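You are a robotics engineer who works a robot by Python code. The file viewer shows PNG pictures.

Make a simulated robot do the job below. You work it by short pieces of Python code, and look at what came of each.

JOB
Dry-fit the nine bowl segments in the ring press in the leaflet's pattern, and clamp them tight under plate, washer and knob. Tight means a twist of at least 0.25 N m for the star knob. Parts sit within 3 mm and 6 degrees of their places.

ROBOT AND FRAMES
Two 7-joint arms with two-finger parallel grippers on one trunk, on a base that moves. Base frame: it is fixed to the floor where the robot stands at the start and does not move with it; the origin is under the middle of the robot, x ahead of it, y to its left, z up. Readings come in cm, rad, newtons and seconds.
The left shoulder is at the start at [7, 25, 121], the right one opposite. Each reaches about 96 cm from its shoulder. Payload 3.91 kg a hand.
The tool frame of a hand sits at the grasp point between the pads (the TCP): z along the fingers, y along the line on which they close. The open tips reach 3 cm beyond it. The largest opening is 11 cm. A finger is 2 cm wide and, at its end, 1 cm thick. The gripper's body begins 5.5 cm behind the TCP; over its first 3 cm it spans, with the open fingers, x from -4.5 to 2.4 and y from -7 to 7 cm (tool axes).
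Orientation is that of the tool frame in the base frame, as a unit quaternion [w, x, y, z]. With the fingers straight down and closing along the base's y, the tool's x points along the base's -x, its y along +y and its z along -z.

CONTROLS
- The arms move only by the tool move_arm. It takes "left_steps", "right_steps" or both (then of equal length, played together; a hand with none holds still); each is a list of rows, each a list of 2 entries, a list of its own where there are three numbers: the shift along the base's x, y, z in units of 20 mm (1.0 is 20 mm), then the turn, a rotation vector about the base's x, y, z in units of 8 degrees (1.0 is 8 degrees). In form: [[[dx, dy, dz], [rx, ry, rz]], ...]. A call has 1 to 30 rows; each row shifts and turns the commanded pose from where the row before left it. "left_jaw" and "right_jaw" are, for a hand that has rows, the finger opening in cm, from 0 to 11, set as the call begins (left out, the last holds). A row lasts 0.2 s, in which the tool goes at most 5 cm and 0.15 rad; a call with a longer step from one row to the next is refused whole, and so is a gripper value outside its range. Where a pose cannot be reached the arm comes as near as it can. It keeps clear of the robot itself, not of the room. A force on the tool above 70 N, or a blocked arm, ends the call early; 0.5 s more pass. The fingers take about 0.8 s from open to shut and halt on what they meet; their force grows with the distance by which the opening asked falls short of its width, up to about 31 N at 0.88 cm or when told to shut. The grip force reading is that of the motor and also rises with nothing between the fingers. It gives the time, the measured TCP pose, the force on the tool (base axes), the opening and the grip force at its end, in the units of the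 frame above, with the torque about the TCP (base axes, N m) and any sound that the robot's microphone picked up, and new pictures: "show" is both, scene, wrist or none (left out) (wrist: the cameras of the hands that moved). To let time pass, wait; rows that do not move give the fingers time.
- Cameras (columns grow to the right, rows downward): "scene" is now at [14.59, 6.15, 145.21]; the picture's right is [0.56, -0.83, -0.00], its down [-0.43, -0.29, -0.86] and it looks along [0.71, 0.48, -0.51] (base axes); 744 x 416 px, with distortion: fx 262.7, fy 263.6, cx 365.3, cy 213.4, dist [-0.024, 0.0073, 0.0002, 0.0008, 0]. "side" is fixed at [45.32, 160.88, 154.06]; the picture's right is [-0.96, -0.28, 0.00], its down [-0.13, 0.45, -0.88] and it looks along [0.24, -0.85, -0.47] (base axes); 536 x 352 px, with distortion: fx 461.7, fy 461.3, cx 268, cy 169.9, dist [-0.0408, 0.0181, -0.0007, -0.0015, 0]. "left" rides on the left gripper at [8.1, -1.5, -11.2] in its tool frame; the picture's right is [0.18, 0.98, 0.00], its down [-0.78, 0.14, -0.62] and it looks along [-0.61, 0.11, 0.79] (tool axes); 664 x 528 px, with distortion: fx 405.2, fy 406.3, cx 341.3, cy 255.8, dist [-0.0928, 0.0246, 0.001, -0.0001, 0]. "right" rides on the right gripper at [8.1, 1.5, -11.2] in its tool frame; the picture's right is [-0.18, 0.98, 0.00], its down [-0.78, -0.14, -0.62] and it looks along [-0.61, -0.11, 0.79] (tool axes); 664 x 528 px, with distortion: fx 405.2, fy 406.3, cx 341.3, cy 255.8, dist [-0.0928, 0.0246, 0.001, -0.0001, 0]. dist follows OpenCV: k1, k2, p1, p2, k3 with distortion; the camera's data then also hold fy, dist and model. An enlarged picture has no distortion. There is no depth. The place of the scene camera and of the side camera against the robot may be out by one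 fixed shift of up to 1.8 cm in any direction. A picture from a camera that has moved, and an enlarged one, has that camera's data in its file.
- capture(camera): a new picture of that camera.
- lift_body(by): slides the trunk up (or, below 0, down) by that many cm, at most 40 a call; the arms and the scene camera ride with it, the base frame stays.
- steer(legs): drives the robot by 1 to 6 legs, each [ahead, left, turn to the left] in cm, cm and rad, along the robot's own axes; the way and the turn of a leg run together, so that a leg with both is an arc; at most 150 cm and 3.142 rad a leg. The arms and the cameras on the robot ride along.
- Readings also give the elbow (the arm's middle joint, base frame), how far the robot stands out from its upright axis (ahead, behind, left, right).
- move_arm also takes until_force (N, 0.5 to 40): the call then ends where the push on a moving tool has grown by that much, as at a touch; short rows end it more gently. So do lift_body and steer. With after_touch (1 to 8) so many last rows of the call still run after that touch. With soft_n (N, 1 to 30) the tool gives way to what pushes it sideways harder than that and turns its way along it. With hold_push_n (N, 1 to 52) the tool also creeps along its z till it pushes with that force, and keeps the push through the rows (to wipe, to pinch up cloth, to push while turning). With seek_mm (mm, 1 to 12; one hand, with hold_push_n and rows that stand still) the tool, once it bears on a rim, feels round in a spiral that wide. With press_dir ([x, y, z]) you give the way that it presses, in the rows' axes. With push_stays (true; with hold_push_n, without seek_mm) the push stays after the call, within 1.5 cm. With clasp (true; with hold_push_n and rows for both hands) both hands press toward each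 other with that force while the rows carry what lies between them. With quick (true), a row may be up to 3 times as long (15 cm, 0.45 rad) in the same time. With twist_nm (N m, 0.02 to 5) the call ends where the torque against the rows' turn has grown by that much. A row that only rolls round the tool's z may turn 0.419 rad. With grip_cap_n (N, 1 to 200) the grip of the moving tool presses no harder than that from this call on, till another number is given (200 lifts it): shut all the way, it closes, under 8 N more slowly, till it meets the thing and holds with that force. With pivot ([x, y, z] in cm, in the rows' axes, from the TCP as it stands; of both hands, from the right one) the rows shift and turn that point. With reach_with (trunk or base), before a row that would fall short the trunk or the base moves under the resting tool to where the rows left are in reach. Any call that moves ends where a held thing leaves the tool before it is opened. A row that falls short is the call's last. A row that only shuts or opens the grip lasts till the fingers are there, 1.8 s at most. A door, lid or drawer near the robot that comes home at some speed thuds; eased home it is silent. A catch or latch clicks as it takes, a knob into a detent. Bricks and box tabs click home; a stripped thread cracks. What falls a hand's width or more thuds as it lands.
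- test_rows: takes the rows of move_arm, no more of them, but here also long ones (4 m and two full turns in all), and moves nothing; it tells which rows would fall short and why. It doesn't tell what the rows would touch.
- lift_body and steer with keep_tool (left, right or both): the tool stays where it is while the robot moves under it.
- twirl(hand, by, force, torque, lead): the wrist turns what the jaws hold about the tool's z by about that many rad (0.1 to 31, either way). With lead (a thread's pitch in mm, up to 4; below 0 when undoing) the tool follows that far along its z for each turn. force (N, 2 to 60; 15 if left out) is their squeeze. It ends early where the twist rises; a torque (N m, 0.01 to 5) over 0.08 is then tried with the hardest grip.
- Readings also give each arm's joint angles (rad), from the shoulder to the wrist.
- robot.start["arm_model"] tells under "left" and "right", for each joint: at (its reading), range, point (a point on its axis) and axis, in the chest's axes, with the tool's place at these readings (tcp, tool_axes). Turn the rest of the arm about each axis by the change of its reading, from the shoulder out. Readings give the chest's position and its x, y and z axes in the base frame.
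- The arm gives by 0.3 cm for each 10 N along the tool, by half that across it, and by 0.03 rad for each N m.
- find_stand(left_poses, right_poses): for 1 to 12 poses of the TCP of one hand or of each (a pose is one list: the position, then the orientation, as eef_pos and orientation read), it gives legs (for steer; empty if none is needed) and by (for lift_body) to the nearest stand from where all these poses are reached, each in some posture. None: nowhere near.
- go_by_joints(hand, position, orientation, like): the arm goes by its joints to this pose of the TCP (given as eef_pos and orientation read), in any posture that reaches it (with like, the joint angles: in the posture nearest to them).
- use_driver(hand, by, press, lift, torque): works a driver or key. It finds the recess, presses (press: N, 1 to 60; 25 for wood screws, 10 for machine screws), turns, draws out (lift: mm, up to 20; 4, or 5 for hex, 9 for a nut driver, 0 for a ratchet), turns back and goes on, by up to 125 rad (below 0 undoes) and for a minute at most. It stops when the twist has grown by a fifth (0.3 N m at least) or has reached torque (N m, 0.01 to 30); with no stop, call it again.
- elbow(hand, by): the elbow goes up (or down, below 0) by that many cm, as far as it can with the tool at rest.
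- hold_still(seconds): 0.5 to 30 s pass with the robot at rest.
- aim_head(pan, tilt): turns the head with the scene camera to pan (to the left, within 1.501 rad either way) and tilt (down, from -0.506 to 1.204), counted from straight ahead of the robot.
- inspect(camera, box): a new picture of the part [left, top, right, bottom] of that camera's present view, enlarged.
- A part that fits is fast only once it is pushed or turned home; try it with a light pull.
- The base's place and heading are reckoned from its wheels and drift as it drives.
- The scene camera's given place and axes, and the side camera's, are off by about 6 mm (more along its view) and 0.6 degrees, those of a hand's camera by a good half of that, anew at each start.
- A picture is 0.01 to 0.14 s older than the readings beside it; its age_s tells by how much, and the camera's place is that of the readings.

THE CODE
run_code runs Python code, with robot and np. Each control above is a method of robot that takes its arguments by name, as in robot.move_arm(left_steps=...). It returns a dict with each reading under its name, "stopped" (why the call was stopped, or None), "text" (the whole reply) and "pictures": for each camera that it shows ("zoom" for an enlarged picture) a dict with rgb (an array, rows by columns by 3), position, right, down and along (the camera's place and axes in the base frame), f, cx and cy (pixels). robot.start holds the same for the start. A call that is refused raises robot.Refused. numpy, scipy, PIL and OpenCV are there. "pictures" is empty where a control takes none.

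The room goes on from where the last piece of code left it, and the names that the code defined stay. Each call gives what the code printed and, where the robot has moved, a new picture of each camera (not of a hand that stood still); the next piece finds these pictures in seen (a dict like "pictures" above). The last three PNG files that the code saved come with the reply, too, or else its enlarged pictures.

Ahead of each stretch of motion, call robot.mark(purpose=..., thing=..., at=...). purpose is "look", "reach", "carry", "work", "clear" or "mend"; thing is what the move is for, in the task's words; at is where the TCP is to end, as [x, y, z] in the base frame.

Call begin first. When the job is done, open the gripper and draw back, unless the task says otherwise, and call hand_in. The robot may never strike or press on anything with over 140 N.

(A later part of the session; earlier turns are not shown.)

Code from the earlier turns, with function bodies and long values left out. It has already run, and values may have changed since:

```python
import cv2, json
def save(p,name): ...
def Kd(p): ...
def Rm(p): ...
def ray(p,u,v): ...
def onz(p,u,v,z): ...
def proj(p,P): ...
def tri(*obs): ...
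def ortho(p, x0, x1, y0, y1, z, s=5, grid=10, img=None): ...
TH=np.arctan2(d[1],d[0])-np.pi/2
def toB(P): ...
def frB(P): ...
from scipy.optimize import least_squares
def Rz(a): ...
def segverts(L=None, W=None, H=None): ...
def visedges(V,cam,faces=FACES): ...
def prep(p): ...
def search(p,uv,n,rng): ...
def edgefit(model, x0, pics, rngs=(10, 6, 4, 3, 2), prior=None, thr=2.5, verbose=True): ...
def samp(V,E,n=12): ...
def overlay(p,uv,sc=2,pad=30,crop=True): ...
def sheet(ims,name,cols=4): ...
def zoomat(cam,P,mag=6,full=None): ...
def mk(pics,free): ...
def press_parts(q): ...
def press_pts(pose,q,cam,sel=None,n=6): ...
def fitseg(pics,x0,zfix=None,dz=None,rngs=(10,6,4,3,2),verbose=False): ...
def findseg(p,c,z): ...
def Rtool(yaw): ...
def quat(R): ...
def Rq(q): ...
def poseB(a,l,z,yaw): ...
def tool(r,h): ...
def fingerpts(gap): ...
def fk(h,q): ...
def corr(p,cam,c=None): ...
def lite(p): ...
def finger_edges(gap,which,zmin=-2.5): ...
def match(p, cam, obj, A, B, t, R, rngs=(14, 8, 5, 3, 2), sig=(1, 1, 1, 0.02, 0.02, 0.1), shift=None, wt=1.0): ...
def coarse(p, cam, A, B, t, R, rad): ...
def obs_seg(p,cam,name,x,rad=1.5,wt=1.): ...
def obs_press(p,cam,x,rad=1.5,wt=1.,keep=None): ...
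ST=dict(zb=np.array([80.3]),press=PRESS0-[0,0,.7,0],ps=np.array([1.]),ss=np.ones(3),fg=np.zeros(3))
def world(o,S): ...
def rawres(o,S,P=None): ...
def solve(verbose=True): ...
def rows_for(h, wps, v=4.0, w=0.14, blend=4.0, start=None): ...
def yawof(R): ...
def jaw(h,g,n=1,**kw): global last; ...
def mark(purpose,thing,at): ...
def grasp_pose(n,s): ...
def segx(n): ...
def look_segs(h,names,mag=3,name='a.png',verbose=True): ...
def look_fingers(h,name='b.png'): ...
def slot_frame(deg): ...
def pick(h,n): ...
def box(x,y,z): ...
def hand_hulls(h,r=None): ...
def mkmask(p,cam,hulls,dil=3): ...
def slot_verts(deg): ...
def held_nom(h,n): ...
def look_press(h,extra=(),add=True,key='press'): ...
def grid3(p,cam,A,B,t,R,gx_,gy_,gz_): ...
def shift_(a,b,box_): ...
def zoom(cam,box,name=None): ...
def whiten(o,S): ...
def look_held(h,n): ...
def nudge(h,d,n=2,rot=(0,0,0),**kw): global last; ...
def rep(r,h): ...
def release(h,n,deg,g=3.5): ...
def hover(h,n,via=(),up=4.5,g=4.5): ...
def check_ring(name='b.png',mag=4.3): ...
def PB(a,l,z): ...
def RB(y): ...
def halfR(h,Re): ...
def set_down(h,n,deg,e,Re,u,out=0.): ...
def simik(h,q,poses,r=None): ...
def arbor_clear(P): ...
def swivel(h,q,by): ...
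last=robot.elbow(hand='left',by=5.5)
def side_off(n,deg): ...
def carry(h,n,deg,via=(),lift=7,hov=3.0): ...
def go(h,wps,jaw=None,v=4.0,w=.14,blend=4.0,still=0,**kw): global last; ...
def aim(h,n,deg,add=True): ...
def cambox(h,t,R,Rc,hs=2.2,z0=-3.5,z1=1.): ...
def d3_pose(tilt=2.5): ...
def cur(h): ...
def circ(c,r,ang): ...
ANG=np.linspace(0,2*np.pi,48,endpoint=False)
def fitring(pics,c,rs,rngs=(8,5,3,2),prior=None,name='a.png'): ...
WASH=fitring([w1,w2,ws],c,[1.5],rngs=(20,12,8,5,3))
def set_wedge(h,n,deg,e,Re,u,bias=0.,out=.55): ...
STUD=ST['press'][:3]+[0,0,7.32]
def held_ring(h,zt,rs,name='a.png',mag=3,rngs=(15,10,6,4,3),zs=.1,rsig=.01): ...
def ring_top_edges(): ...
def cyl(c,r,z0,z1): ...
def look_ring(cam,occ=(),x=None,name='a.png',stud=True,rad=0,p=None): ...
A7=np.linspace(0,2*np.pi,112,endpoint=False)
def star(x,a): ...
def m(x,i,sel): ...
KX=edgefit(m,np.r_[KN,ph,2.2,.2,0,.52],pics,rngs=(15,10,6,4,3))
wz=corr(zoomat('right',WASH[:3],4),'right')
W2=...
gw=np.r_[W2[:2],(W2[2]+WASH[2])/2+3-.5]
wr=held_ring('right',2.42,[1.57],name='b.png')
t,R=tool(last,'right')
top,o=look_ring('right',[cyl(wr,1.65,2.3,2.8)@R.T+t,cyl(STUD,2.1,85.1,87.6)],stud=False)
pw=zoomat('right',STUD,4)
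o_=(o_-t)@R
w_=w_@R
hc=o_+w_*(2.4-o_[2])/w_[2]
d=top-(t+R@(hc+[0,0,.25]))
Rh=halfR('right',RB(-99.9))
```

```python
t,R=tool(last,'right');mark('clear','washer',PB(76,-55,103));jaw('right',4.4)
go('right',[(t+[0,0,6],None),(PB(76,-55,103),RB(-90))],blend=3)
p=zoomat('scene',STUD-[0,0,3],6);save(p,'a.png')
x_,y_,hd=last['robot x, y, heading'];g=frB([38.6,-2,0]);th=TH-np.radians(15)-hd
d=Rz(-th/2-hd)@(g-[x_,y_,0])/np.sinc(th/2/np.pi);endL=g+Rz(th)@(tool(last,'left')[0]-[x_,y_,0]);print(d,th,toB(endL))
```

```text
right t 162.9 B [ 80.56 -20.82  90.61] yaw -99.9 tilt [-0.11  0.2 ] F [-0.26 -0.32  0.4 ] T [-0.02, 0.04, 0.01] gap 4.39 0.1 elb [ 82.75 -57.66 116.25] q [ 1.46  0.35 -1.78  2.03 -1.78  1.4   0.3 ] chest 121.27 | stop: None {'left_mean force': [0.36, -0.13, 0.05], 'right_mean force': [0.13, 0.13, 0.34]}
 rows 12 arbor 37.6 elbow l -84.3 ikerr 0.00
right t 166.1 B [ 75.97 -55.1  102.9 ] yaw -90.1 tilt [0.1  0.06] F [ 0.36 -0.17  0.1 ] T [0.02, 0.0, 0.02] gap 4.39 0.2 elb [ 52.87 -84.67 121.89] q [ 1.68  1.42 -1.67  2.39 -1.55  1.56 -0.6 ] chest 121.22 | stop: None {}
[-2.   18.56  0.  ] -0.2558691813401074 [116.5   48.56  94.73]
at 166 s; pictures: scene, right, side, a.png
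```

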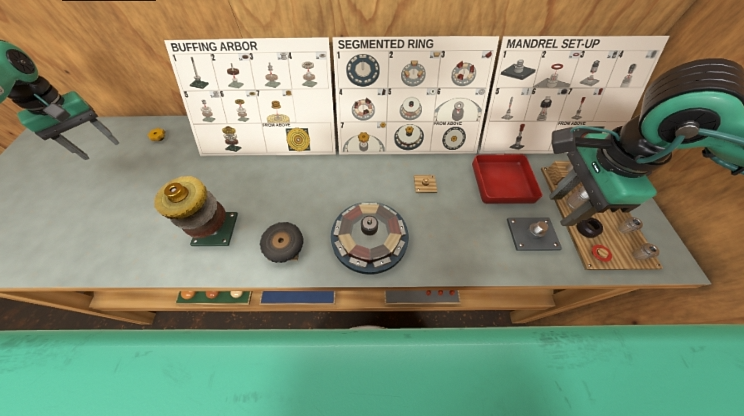

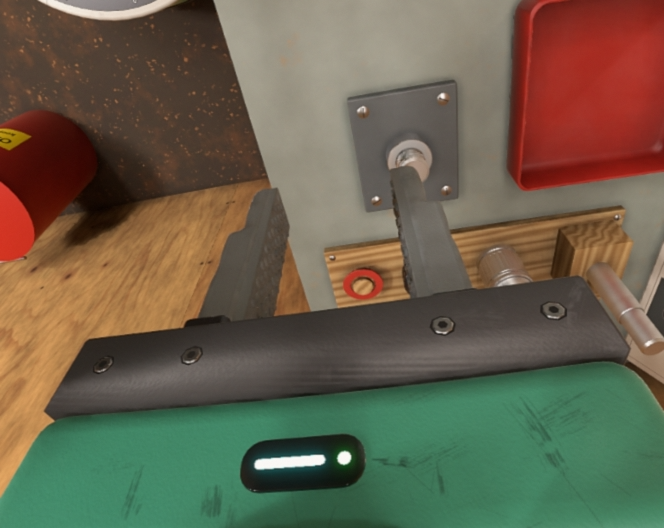

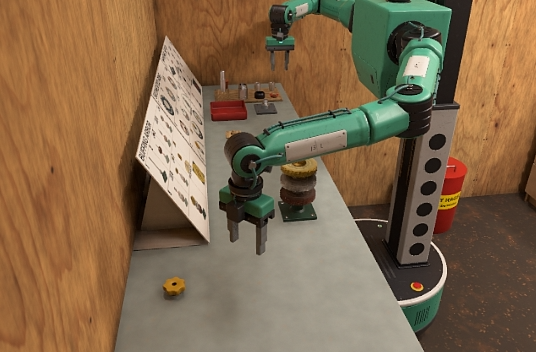

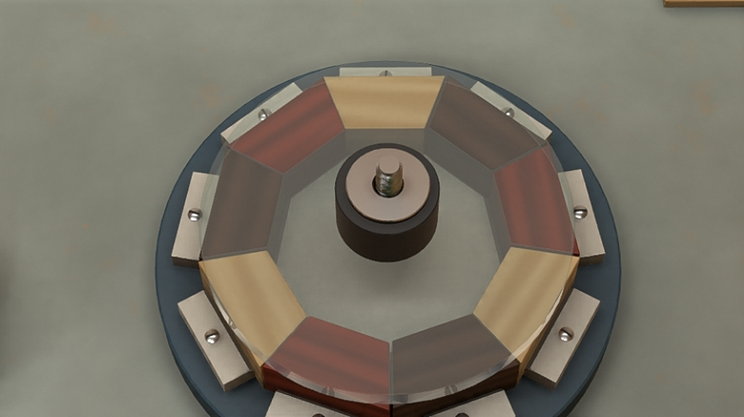

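```python
top_b,_=look_ring('scene',[cyl(STUD,2.1,85.1,89)],stud=False)
mark('reach','star knob',np.r_[KX[:2],84.0])
last=robot.steer(legs=[[-1.9,17.6,-0.256]]);rep(last,'left');print(last['robot x, y, heading'])
top2,o=look_ring('scene',[cyl(STUD,2.6,85.1,89)],stud=False,rad=1.5,name='b.png')
PRESS2=np.r_[ST['press'][:3]+o['x'][:3],ST['press'][3]+o['x'][5]]
kz=zoomat('left',KX[:3],3);pics=[corr(kz,'left')]
x0=KX.copy();x0[:3]=0;sh=coarse(kz,'left',np.r_[star(x0,A7),circ(x0,x0[7],ANG)],np.r_[star(x0,A7+.005),circ(x0,x0[7],ANG+.01)],KX[:3],np.eye(3),1.8)
x0=KX.copy();x0[:3]=onz(pics[0],*proj(pics[0],KX[:3]+sh)[0],KX[2])
K2=edgefit(m,x0,pics,rngs=(8,6,4,3),prior=lambda x:np.repeat([(x[2]-KX[2])*3],25));print(toB(K2[:3]),np.degrees(K2[3]-TH),K2[4:])
sheet([overlay(kz,m(K2,0,1)[0],1.5,60)],'a.png')
```

```text
ring scene 0.93 407 [0.02 0.02 0.03] [ 0.01 -0.22 -0.02] stud top [ 80.52 -20.89  89.07]
left t 168.0 B [115.91  47.61  94.69] yaw 30.0 tilt [0. 0.] F [ 0.29 -0.57 -0.3 ] T [-0.01, 0.0, -0.02] gap 6.28 0.1 elb [ 78.62  48.5  117.57] q [ 1.38  1.12 -1.46  0.95  1.53 -1.47  0.61] chest 121.31 | stop: None {}
[35.93, 13.31, 0.172]
ring scene 0.96 408 [-0.19  0.06  0.05] [-0.02 -0.07  0.1 ] stud top [ 80.33 -20.85  89.09]
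 fit: n 177 med 0.14
[116.95  47.21  82.41] -47.452034467364676 [2.21 0.19 0.   0.53]
at 168 s; pictures: scene, right, left, side, b.png, a.png
```

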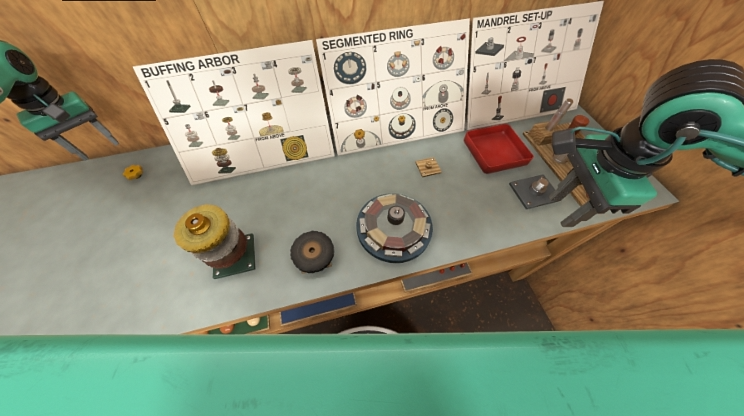

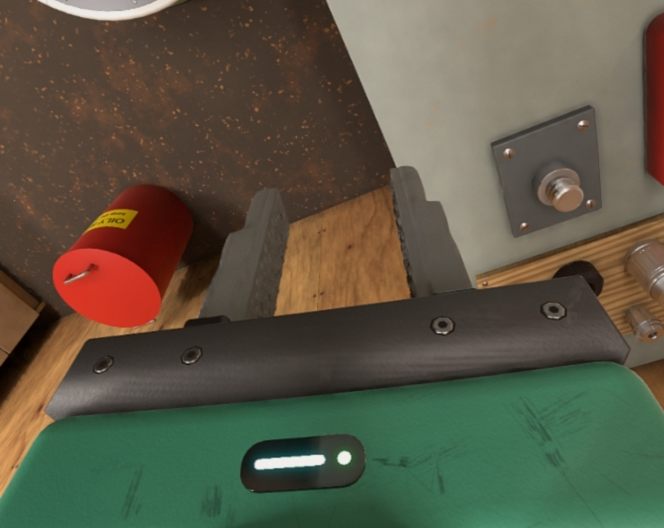

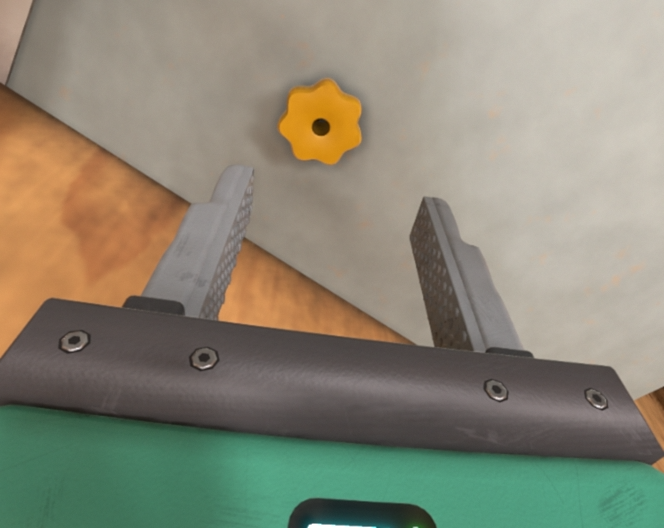

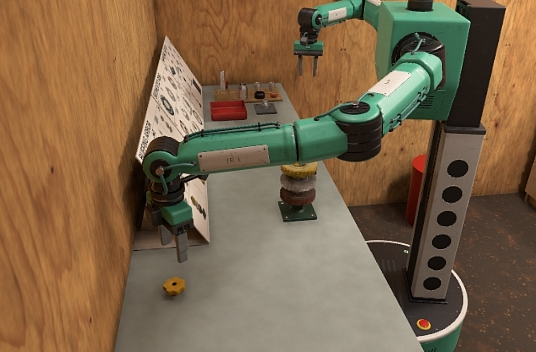

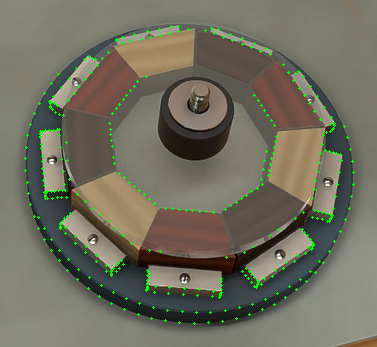

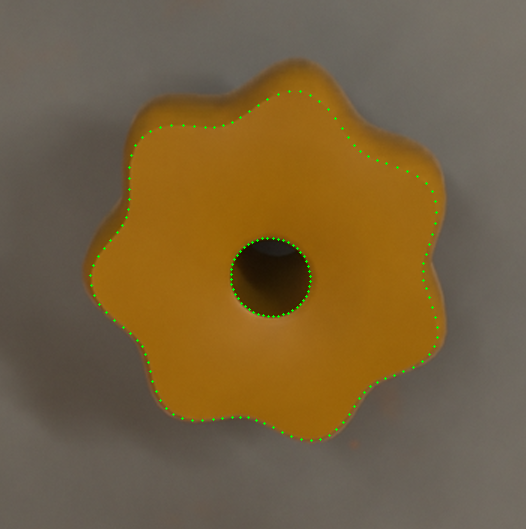

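```python
def knob_in_tool(zt,name='a.png',h='left'):
    t,R=tool(last,h);p=zoomat(h,t+R@[0,0,zt],3);mkmask(p,h,hand_hulls(h),3);pc=corr(p,h);sh_=K2[4:]
    def pts(x,d): y=np.r_[x,sh_];return np.r_[star(y,A7+d),circ(y,y[7],ANG+d)]
    def mm(x,i,sel): return proj(pc,pts(x,0)@R.T+t),proj(pc,pts(x,.005)@R.T+t),1
    x0=np.array([0,0,zt,0.]);x0[:3]+=grid3(p,h,pts(x0,0),pts(x0,.005),t,R,np.arange(-.5,.51,.04),np.arange(-.5,.51,.04),[0])@R
    x=edgefit(mm,x0,[pc],rngs=(8,6,4,3),prior=lambda x:np.repeat([(x[2]-zt)*1.5],25));print('knob (tool)',x[:3],np.degrees(x[3]))
    sheet([overlay(p,mm(x,0,1)[0],1.5,60)],name);return x
gk=np.r_[K2[:2],ST['zb'][0]+3.8];Rk=RB(29.7)
print(robot.test_rows(left_steps=rows_for('left',[(gk+[0,0,4],Rk),(gk,Rk)])[0])['text'])
go('left',[(gk+[0,0,4],Rk),(gk+[0,0,1.8],Rk)],v=3,blend=1.5)
kx=knob_in_tool(1.35+1.8);t,R=tool(last,'left');d=R@(kx[:3]-[0,0,1.35]);print(toB(d))
assert np.linalg.norm(d[:2])<.5
nudge('left',d,n=3);kx=knob_in_tool(1.35,'b.png')
```

```text
every row is in reach
 rows 5 arbor 25.9 elbow l 45.5 ikerr 0.00
left t 169.5 B [116.95  47.26  85.66] yaw 30.0 tilt [0. 0.] F [ 1.34  0.05 -0.6 ] T [0.03, 0.0, 0.0] gap 6.28 0.0 elb [ 80.82  45.7  113.81] q [ 1.23  1.01 -1.44  0.78  1.55 -1.33  0.54] chest 121.3 | stop: None {}
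 fit: n 181 med 0.3
knob (tool) [-0.01  0.06  3.33] 0.26135042715114026
[-0.02  0.05 -1.98]
left t 170.6 B [117.    47.21  83.6 ] yaw 30.0 tilt [0. 0.] F [ 0.35  0.28 -0.3 ] T [0.01, 0.01, -0.01] gap 6.28 0.1 elb [ 80.77  45.02 112.72] q [ 1.19  0.99 -1.43  0.75  1.55 -1.29  0.53] chest 121.3 | stop: None {}
 fit: n 185 med 0.3
knob (tool) [-0.13  0.13  1.27] 0.2255873026044732
at 171 s; pictures: scene, left, side, a.png, b.png
```

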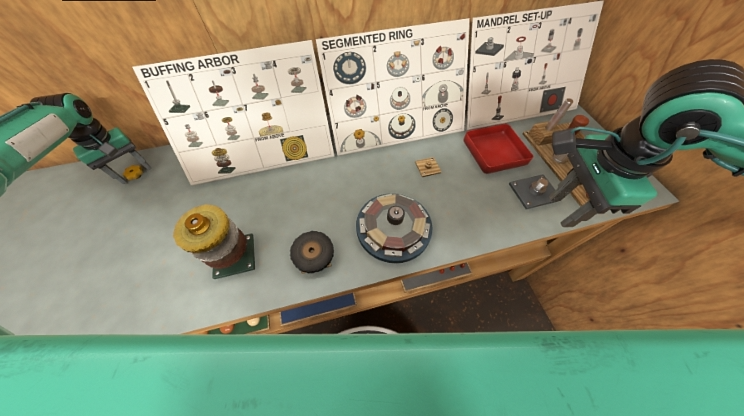

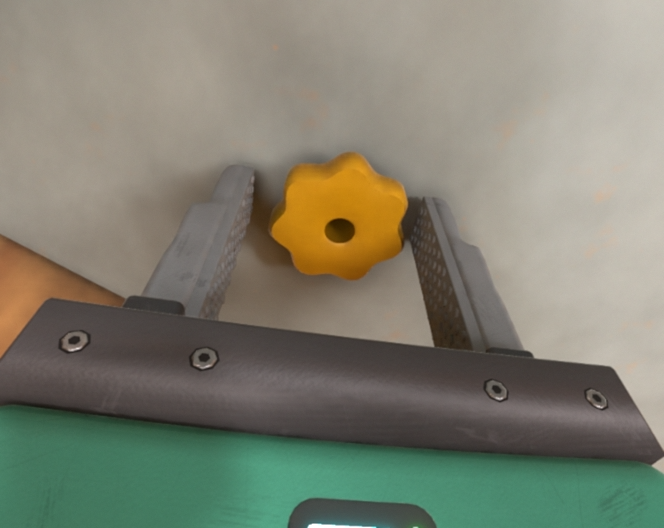

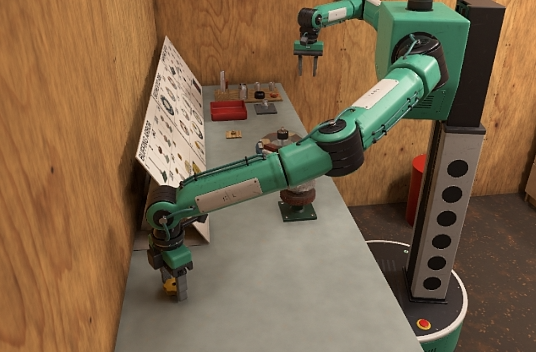

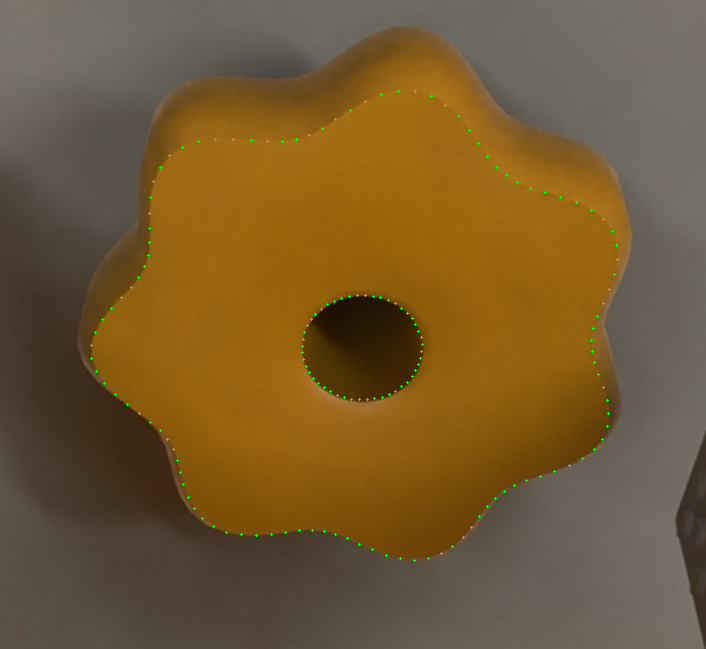

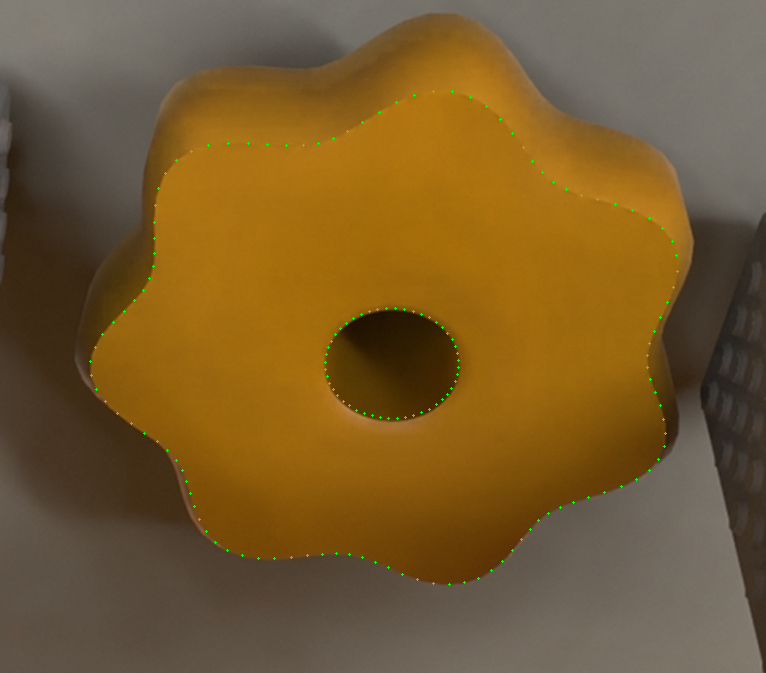

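```python
t,R=tool(last,'left');nudge('left',R@[-.12,.08,0],n=1)
jaw('left',0);kx=knob_in_tool(1.3,'b.png');assert 4.4<last['left_finger_gap']<5.1
t,R=tool(last,'left');W=[(t+[0,0,7],None),(PB(100,40,98),RB(30)),(PB(98,10,98),RB(32)),(top2+[0,0,7],RB(38)),(top2+[0,0,3.75+.7],RB(38))]
rows,ps=rows_for('left',W,v=4.8,blend=3);o=simik('left',last['left_joint angles'],ps);tx=robot.test_rows(left_steps=rows)['text'];print(tx,o[-1][0],o[-1][1][3]);assert tx.startswith('every')
mark('carry','star knob',top2+[0,0,3.6]);go('left',W,v=4.8,blend=3)
kx=knob_in_tool(1.3,'b.png');t,R=tool(last,'left')
top,o=look_ring('left',[cyl(kx,2.55,1.2,2.7)@R.T+t,cyl(top2,2.1,85.1,87.6)],x=PRESS2,stud=False)
print('delta',toB(top-(t+R@(kx[:3]+[0,0,2.45]))))
sheet([zoomat('side',top2,6)['rgb'],zoomat('scene',top2,6)['rgb']],'c.png')
```

```text
left t 171.3 B [117.02  47.34  83.61] yaw 29.7 tilt [0.11 0.12] F [-0.24  0.44  0.2 ] T [-0.02, 0.01, -0.01] gap 6.28 0.0 elb [ 81.03  44.9  112.63] q [ 1.19  0.99 -1.42  0.74  1.55 -1.3   0.51] chest 121.3 | stop: None {}
left t 173.1 B [116.93  47.21  83.57] yaw 29.5 tilt [-0.12  0.11] F [ 0.5  -0.34  0.7 ] T [0.02, -0.04, 0.01] gap 4.59 30.9 elb [ 80.92  45.02 112.94] q [ 1.19  0.99 -1.42  0.74  1.55 -1.3   0.51] chest 121.3 | stop: None {'left_mean force': [-0.15, -0.04, -0.03], 'right_mean force': [0.02, -0.03, -0.03]}
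 fit: n 157 med 0.28
knob (tool) [0.03 0.01 1.27] -0.32411338613227864
every row is in reach [ 1.3   0.18 -1.53  1.83  1.31 -1.63  2.55] [ 89.83  14.92 110.76]
 rows 22 arbor 13.8 elbow l 14.9 ikerr 0.00
left t 178.5 B [ 80.48 -20.65  93.5 ] yaw 38.1 tilt [0.44 0.17] F [ 0.18 -0.08 -0.3 ] T [0.01, 0.0, -0.04] gap 4.59 31.0 elb [ 90.18  15.29 112.31] q [ 1.33  0.19 -1.55  1.85  1.33 -1.61  2.57] chest 121.24 | stop: None {}
 fit: n 155 med 0.3
knob (tool) [ 0.06 -0.03  1.33] -0.14852296373222956
ring left 0.8 171 [ 0.33  0.07 -0.24] [1.01 0.01 0.15] stud top [ 80.67 -20.92  88.85]
delta [ 0.19 -0.21 -0.87]
at 179 s; pictures: scene, left, side, b.png, a.png, c.png
```

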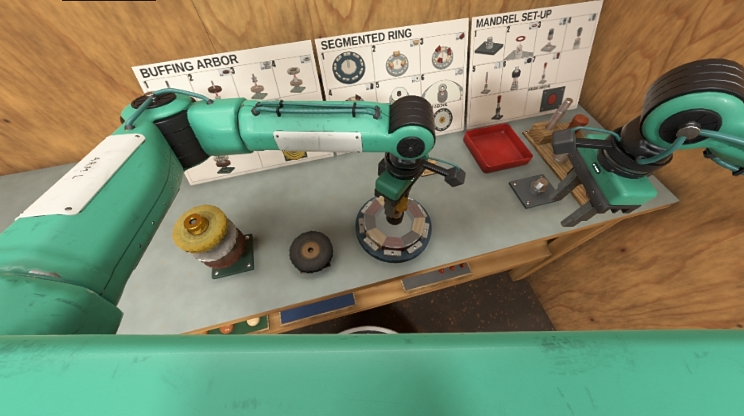

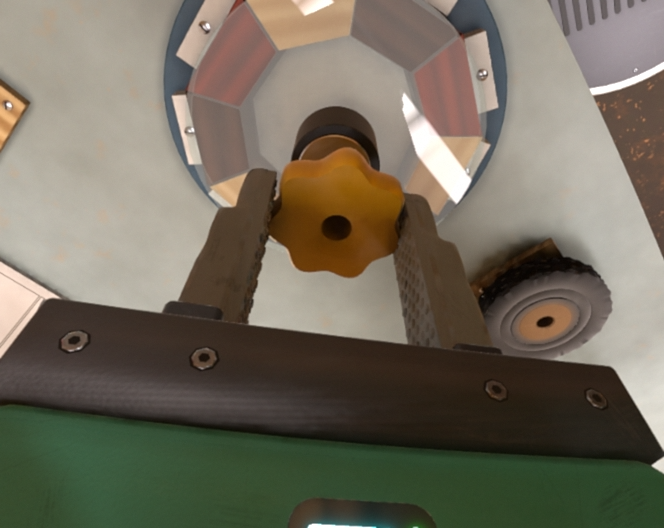

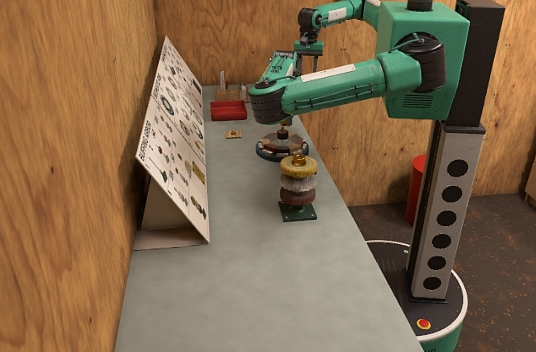

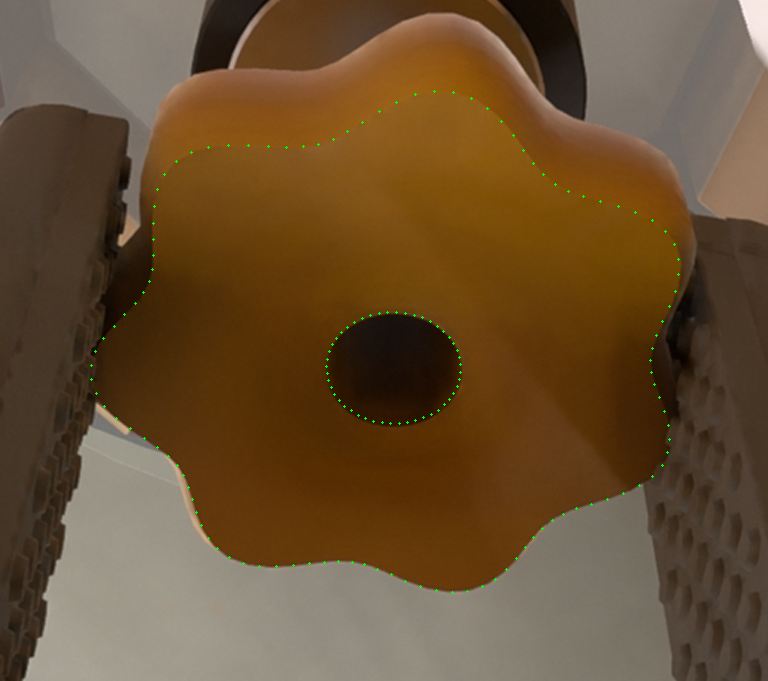

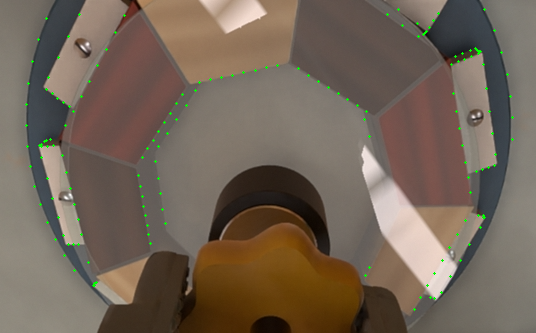

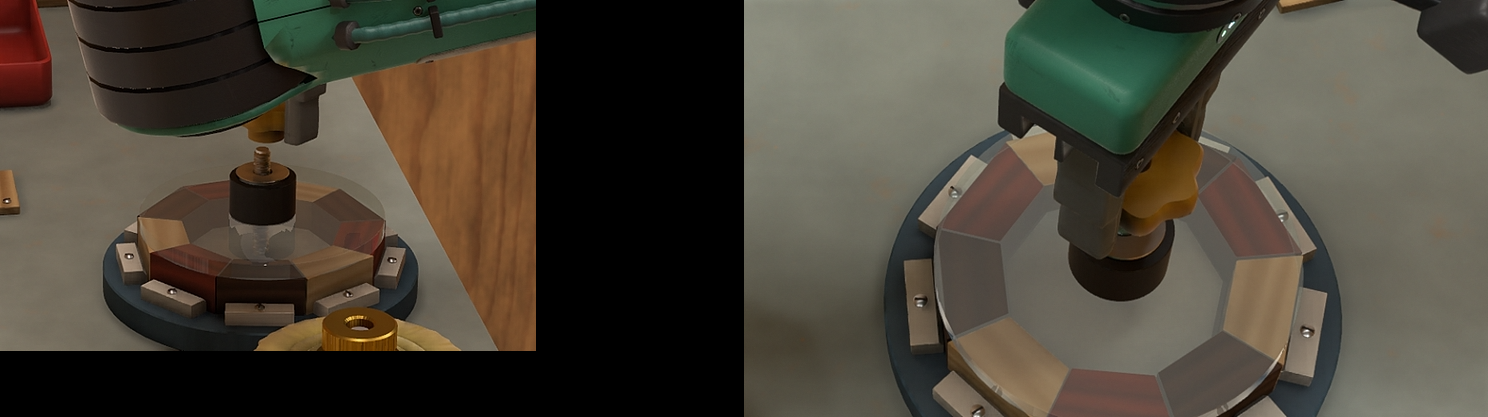

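```python
def refit_level(o,cam):
    pc=corr(o['p'],cam)
    f=lambda x:((proj(pc,o['A']@(o['R']@Rz(x[3])).T+o['t']+x[:3])-o['q'])*o['n']).sum(1)
    x=least_squares(f,np.zeros(4),loss='soft_l1').x;return o['t']+x[:3]+[0,0,7.32]
tl=refit_level(o,'left');print(toB(tl),toB(tl-(t+R@(kx[:3]+[0,0,2.45]))))
p=zoomat('side',top2,6);a_=cv2.resize(p['rgb'][100:200,215:315],None,fx=7,fy=7,interpolation=cv2.INTER_CUBIC);a_=np.clip(a_*1.7,0,255).astype(np.uint8)
p=zoomat('left',tl-[0,0,1],4);pc=corr(p,'left');pts=np.r_[circ(tl-[0,0,1.47],2,ANG),circ(tl-[0,0,3.9],2,ANG),circ(tl-[0,0,1.22],1.6,ANG)]
sheet([a_,overlay(p,proj(pc,pts),1.3,crop=False)],'a.png')
```

```text
[ 80.65 -20.8   88.83] [ 0.17 -0.09 -0.89]
at 179 s; pictures: a.png
```

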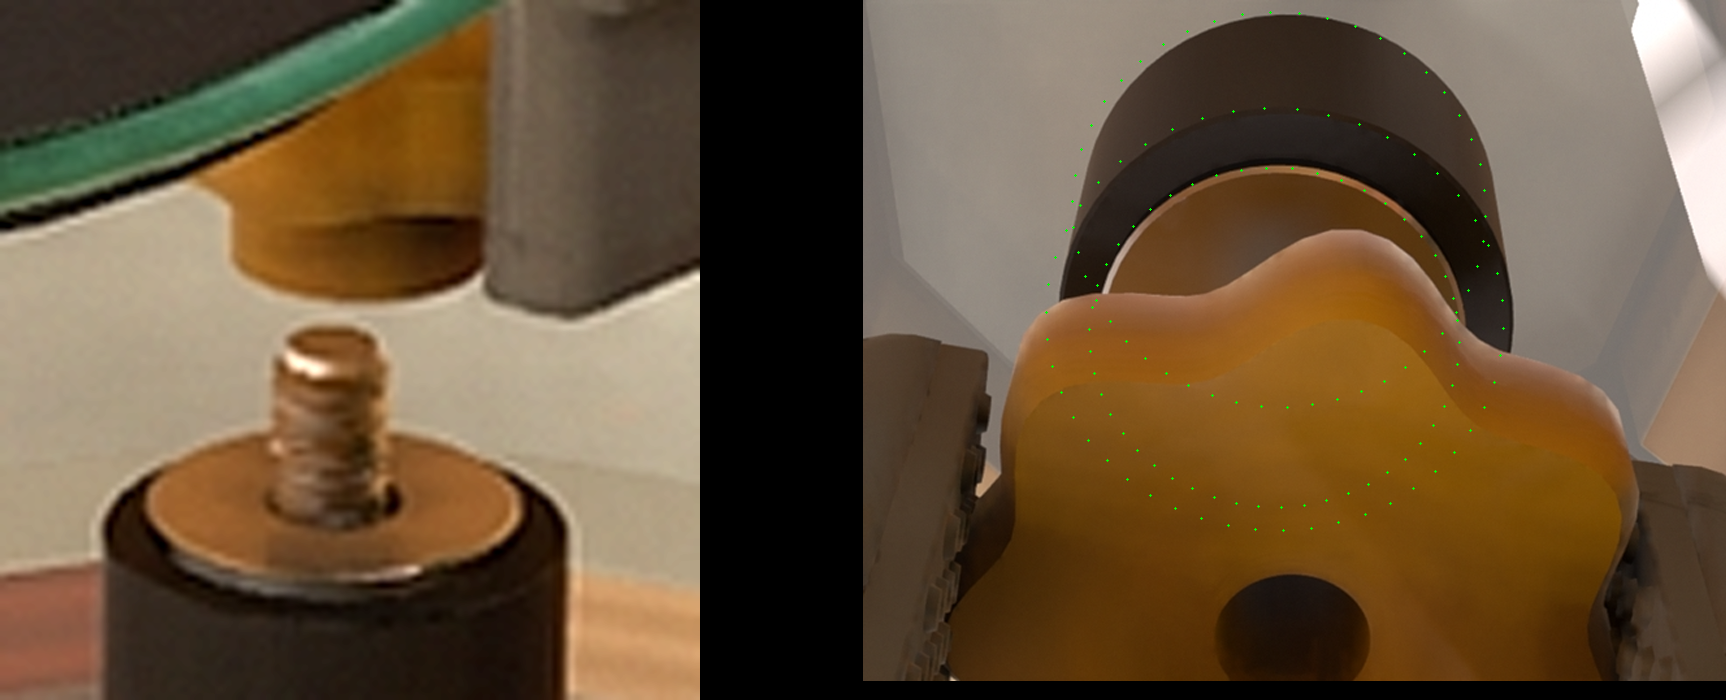

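```python
d=frB([.23,-.1,0]);Rh=halfR('left',RB(38.1))
go('left',[(t+d-[0,0,.3],Rh),(t+d-[0,0,1.6],Rh)],v=.3,blend=.05,until_force=4)
def side_close(name='b.png'):
    p=zoomat('side',top2,6);a_=cv2.resize(p['rgb'][90:210,205:325],None,fx=6,fy=6,interpolation=cv2.INTER_CUBIC);sheet([np.clip(a_*1.7,0,255).astype(np.uint8),zoomat('scene',top2,6)['rgb']],name)
def knob_state(zt=1.3):
    kx=knob_in_tool(zt,'c.png');t,R=tool(last,'left')
    top,o=look_ring('left',[cyl(kx,2.55,1.2,2.7)@R.T+t,cyl(top2,2.1,85.1,87.6)],x=PRESS2,stud=False)
    tl=refit_level(o,'left');print('stud top - knob bottom',toB(tl-(t+R@(kx[:3]+[0,0,2.45]))));side_close();return kx,tl
kx,tl=knob_state()
```

```text
left t 180.9 B [ 80.56 -20.87  92.04] yaw 38.0 tilt [-0.18  0.56] F [ 0.14 -0.17 -0.4 ] T [0.04, 0.02, 0.0] gap 4.59 30.9 elb [ 89.89  15.17 111.07] q [ 1.31  0.18 -1.57  1.82  1.32 -1.6   2.55] chest 121.24 | stop: stopped in row 8 (left hand): the force on the tool changed by as much as was asked; the commanded pose now lies on the row's line, as far along as the tool got {}
 fit: n 155 med 0.25
knob (tool) [0.05 0.01 1.3 ] -0.15662113584424558
ring left 0.81 171 [ 0.16 -0.02 -0.08] [0.91 0.   0.15] stud top [ 80.49 -20.99  89.  ]
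stud top - knob bottom [-0.02 -0.03  0.68]
at 181 s; pictures: scene, left, side, c.png, a.png, b.png
```

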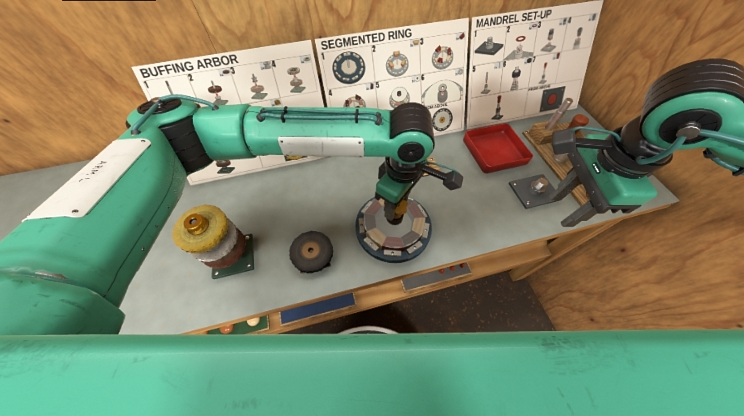

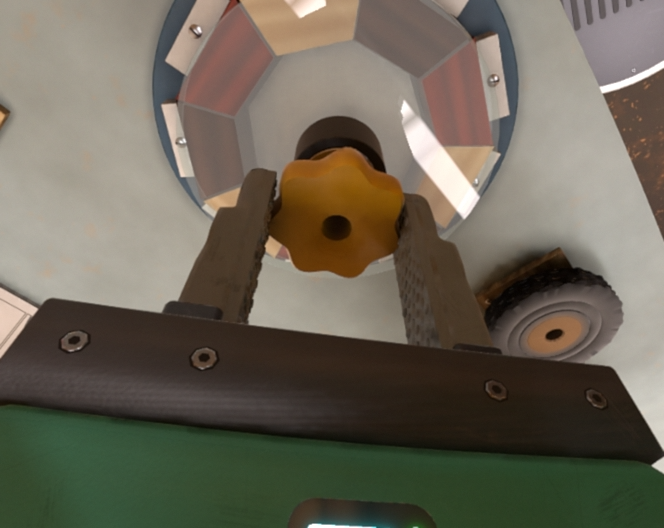

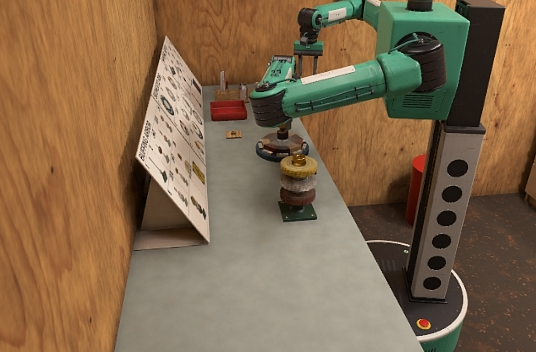

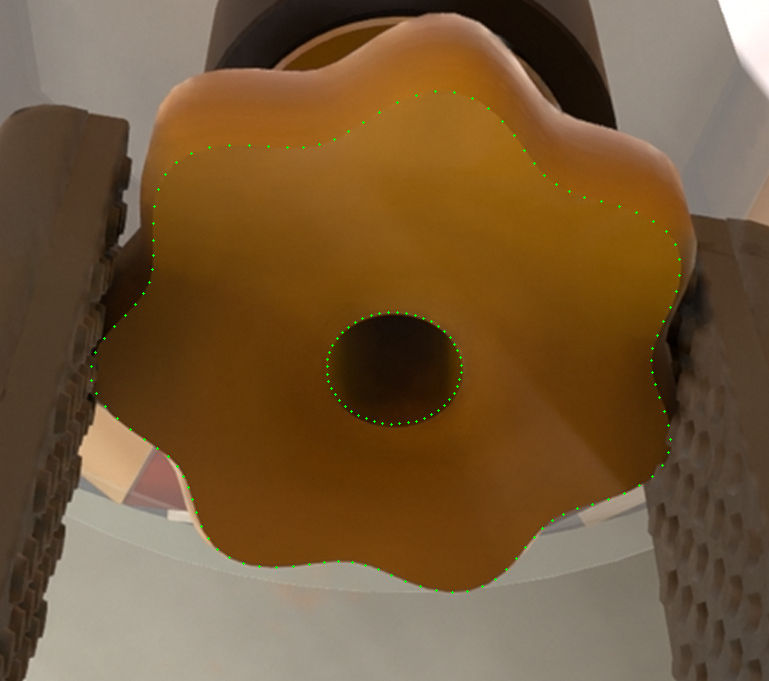

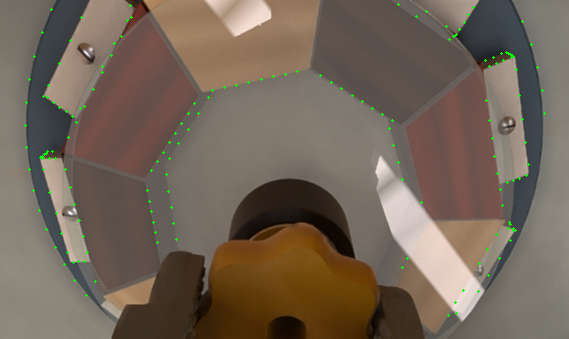

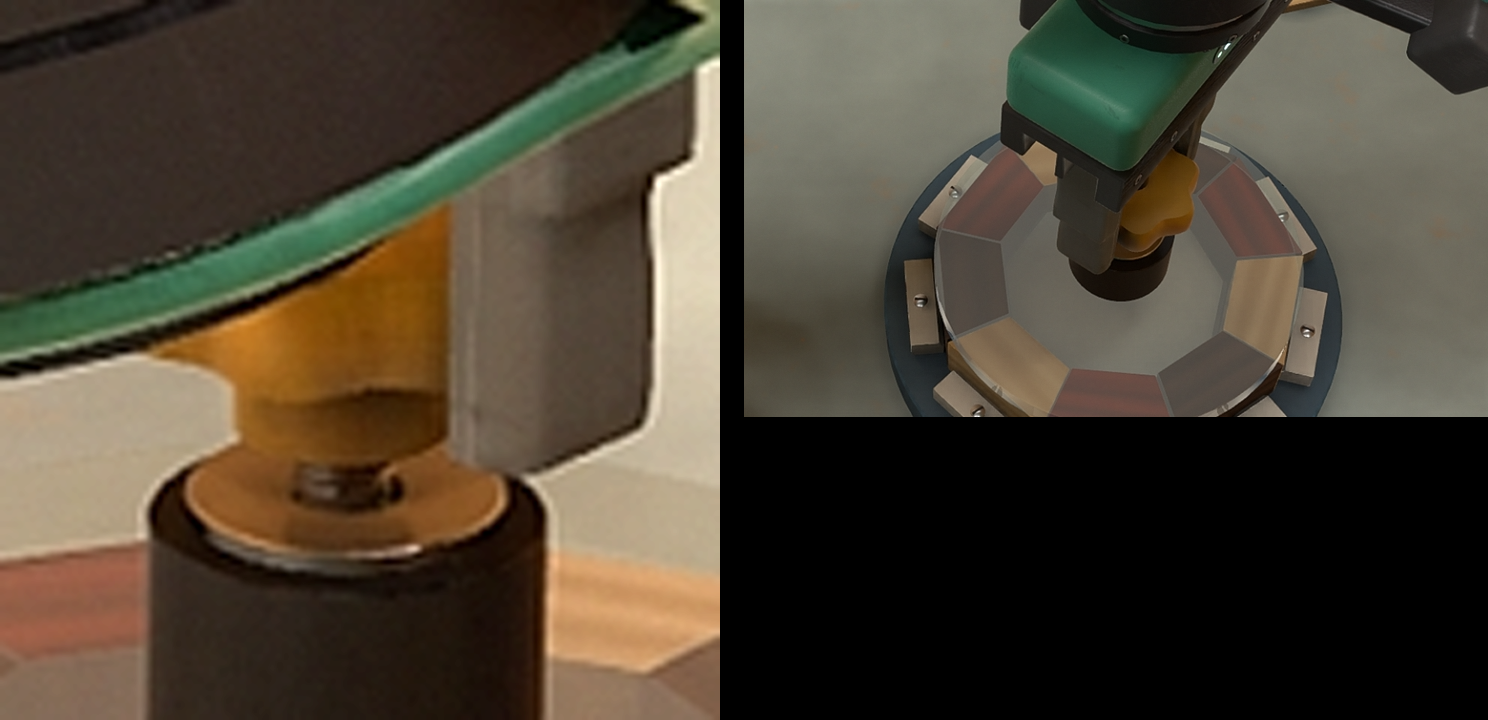

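```python
mark('work','star knob',tool(last,'left')[0]-[0,0,.8])
rows=[[[0,0,0],[0,0,0]]]*1+[[[0,0,0],[0,0,-np.degrees(a)/8]] for a in [.15,.3]+[.4]*11+[.3,.15]]
print(robot.test_rows(left_steps=rows)['text'])
last=robot.move_arm(left_steps=rows,hold_push_n=5,twist_nm=.3);rep(last,'left')
kx,tl=knob_state()
```

```text
every row is in reach
left t 184.8 B [ 80.39 -20.74  91.93] yaw 94.4 tilt [-0.26  0.38] F [-5.03  7.03  4.4 ] T [0.02, -0.02, 0.04] gap 4.59 31.5 elb [ 90.84  13.78 118.13] q [ 1.5   0.17 -1.77  1.82  1.45 -1.39 -2.71] chest 121.39 | stop: None {}
 fit: n 157 med 0.31
knob (tool) [0.03 0.04 1.32] -0.4147004520708536
ring left 0.89 194 [ 0.    0.04 -0.01] [ 0.69  0.01 -0.2 ] stud top [ 80.34 -20.9   89.07]
stud top - knob bottom [ 0.01 -0.07  0.89]
at 185 s; pictures: scene, left, side, c.png, a.png, b.png
```

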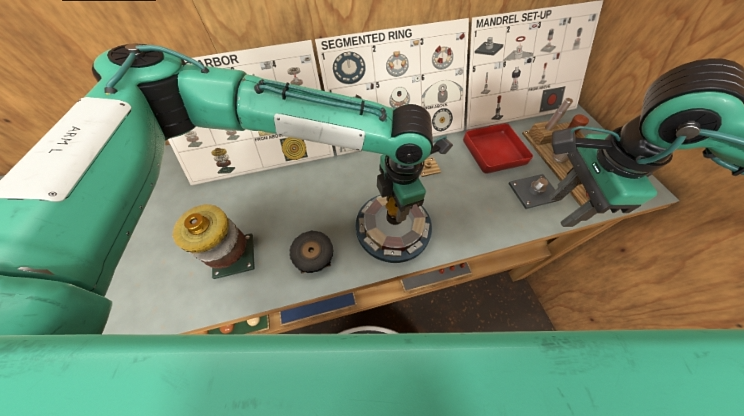

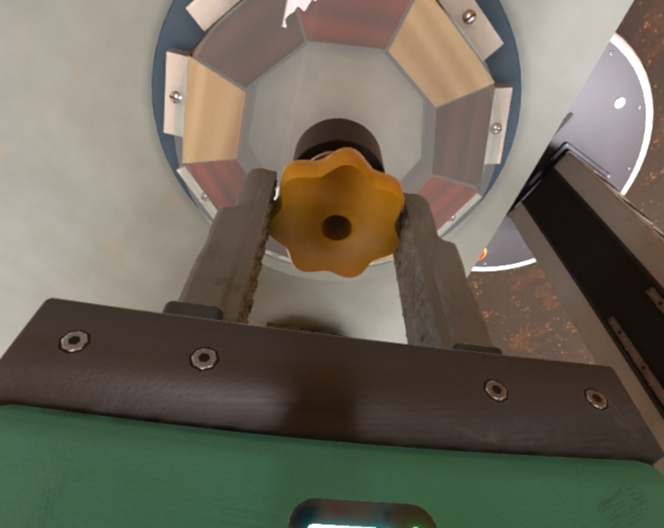

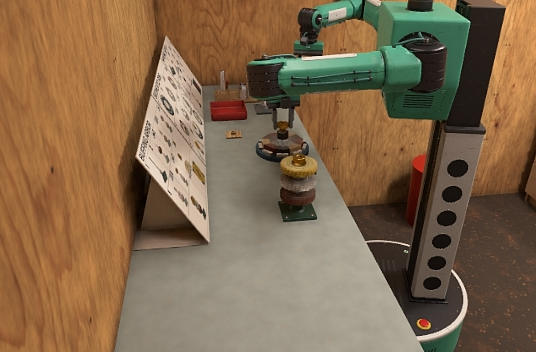

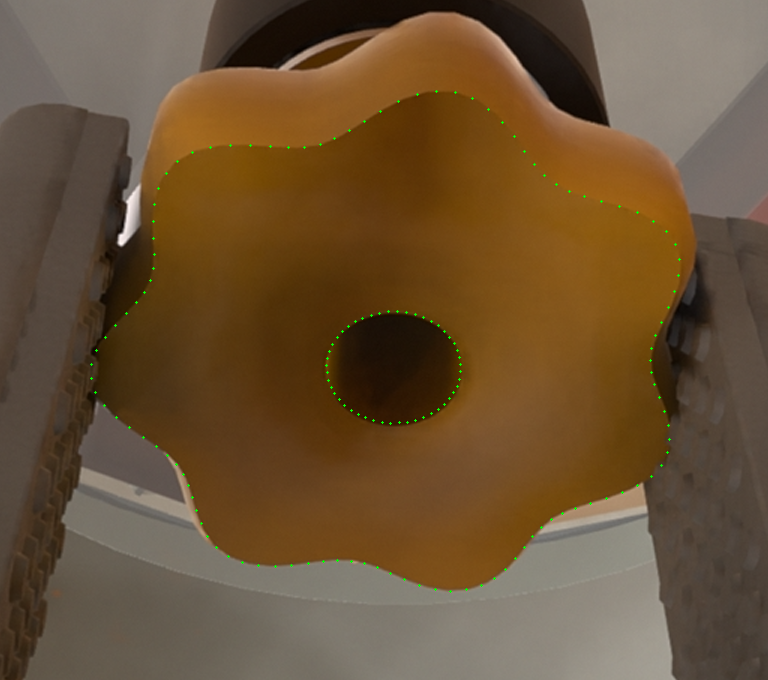

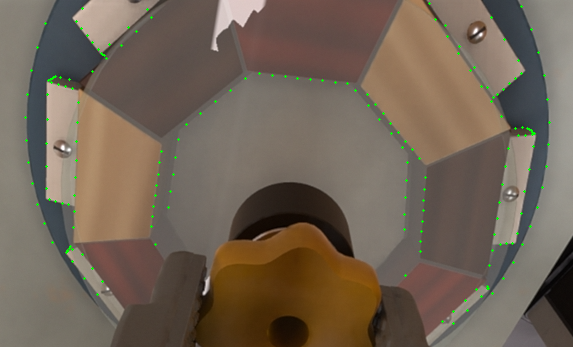

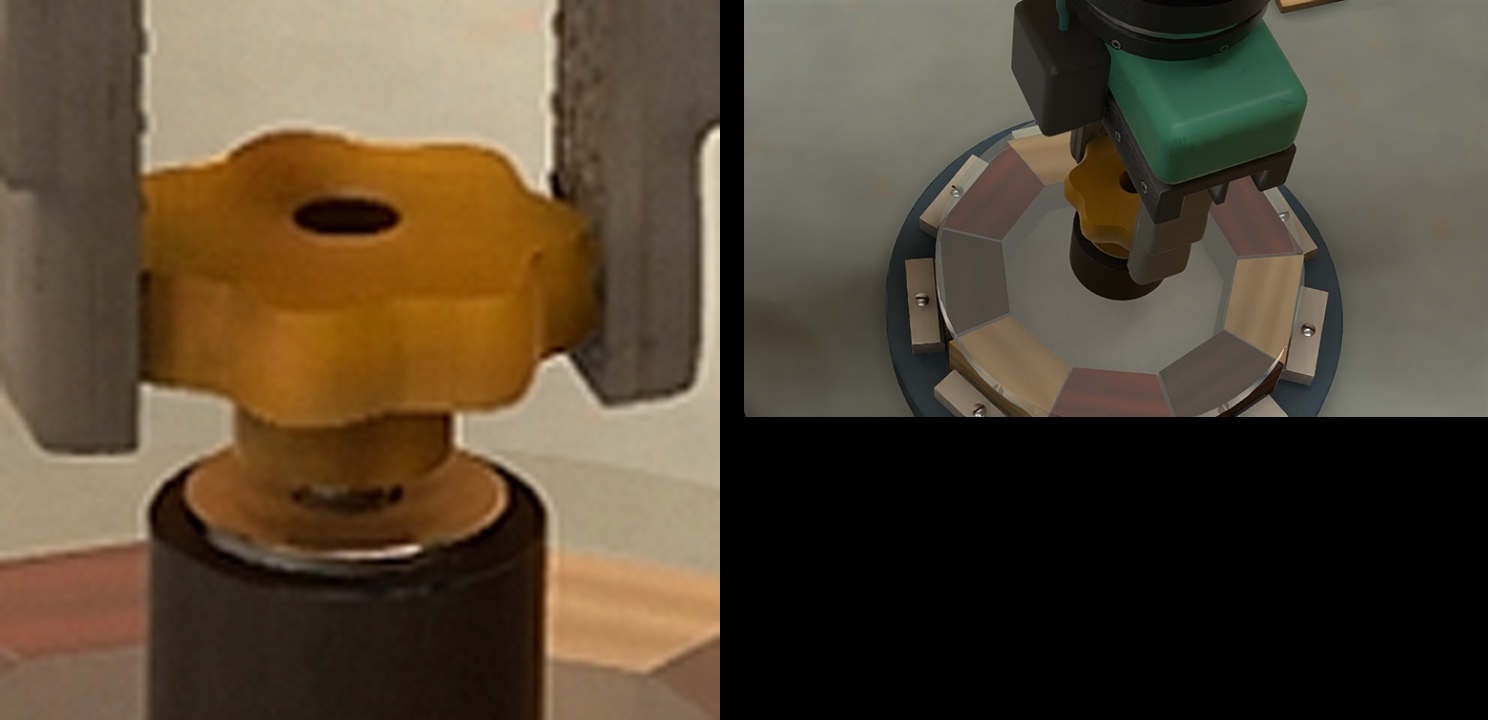

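```python
nudge('left',frB([-.05,.07,0]),n=1)
last=robot.twirl(hand='left',by=19,force=15,lead=1.5,torque=0.4);rep(last,'left');print(last['text'])
side_close()
```

```text
left t 185.2 B [ 80.39 -20.74  91.93] yaw 94.4 tilt [-0.26  0.38] F [-1.62  4.15  5.3 ] T [0.01, -0.03, 0.03] gap 4.59 30.7 elb [ 90.84  13.78 118.13] q [ 1.5   0.17 -1.77  1.82  1.45 -1.39 -2.71] chest 121.39 | stop: None {}
left t 218.5 B [ 81.06 -20.73  92.12] yaw -81.6 tilt [0.8  1.03] F [-0.11 -0.72 -0.4 ] T [0.03, -0.02, 0.0] gap 6.99 0.1 elb [ 86.72  14.67 102.73] q [ 1.08  0.16 -1.33  1.81  1.11 -1.84  0.37] chest 121.2 | stop: the arm was blocked (forearm on something outside); the commanded pose is now the measured one {'the left forearm leant on something, up to 58 N': '', 'hardest press of base, trunk or arm so far': '53 N', 'stops so far': 1, 'fingers rolled': 12.392, 'strokes': 5}
time: 218.5
left_eef_pos: [82.32, 14.94, 92.12]
left_orientation: [-0.003, 0.477, 0.879, 0.011]
left_contact_force: [0.2, -0.7, -0.4]
left_ft_torque: [0.03, -0.02, 0.0]
left_finger_gap: 6.99
left_finger_force: 0.1
left_joint angles: [1.08, 0.157, -1.33, 1.815, 1.112, -1.84, 0.368]
left_elbow: [72.71, 49.48, 102.73]
right_eef_pos: [79.62, -14.47, 102.72]
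right_orientation: [0.001, 0.643, 0.766, 0.002]
right_contact_force: [-0.3, 0.3, 0.0]
right_ft_torque: [0.03, 0.0, -0.01]
right_finger_gap: 4.39
right_finger_force: 0.0
right_joint angles: [1.682, 1.419, -1.663, 2.395, -1.552, 1.566, -0.595]
right_elbow: [62.13, -47.49, 121.85]
the left forearm leant on something, up to 58 N
trunk travel left (down, up): [-64.7, 29.3]
robot x, y, heading: [35.92, 13.29, 0.172]
stands out: [51.8, 29.0, 35.7, 71.7]
chest position: [36.52, 13.07, 121.2]
chest axes: [[0.9846, 0.1748, -0.0033], [-0.1748, 0.9846, 0.0018], [0.0035, -0.0012, 1.0]]
head pan, tilt: [-0.002, 1.031]
hardest press of base, trunk or arm so far: 53 N
stops so far: 1
stopped: the arm was blocked (forearm on something outside); the commanded pose is now the measured one
fingers rolled: 12.392
strokes: 5
at 218 s; hardest press of base, trunk or arm so far: 53 N; pictures: scene, left, side, b.png
```

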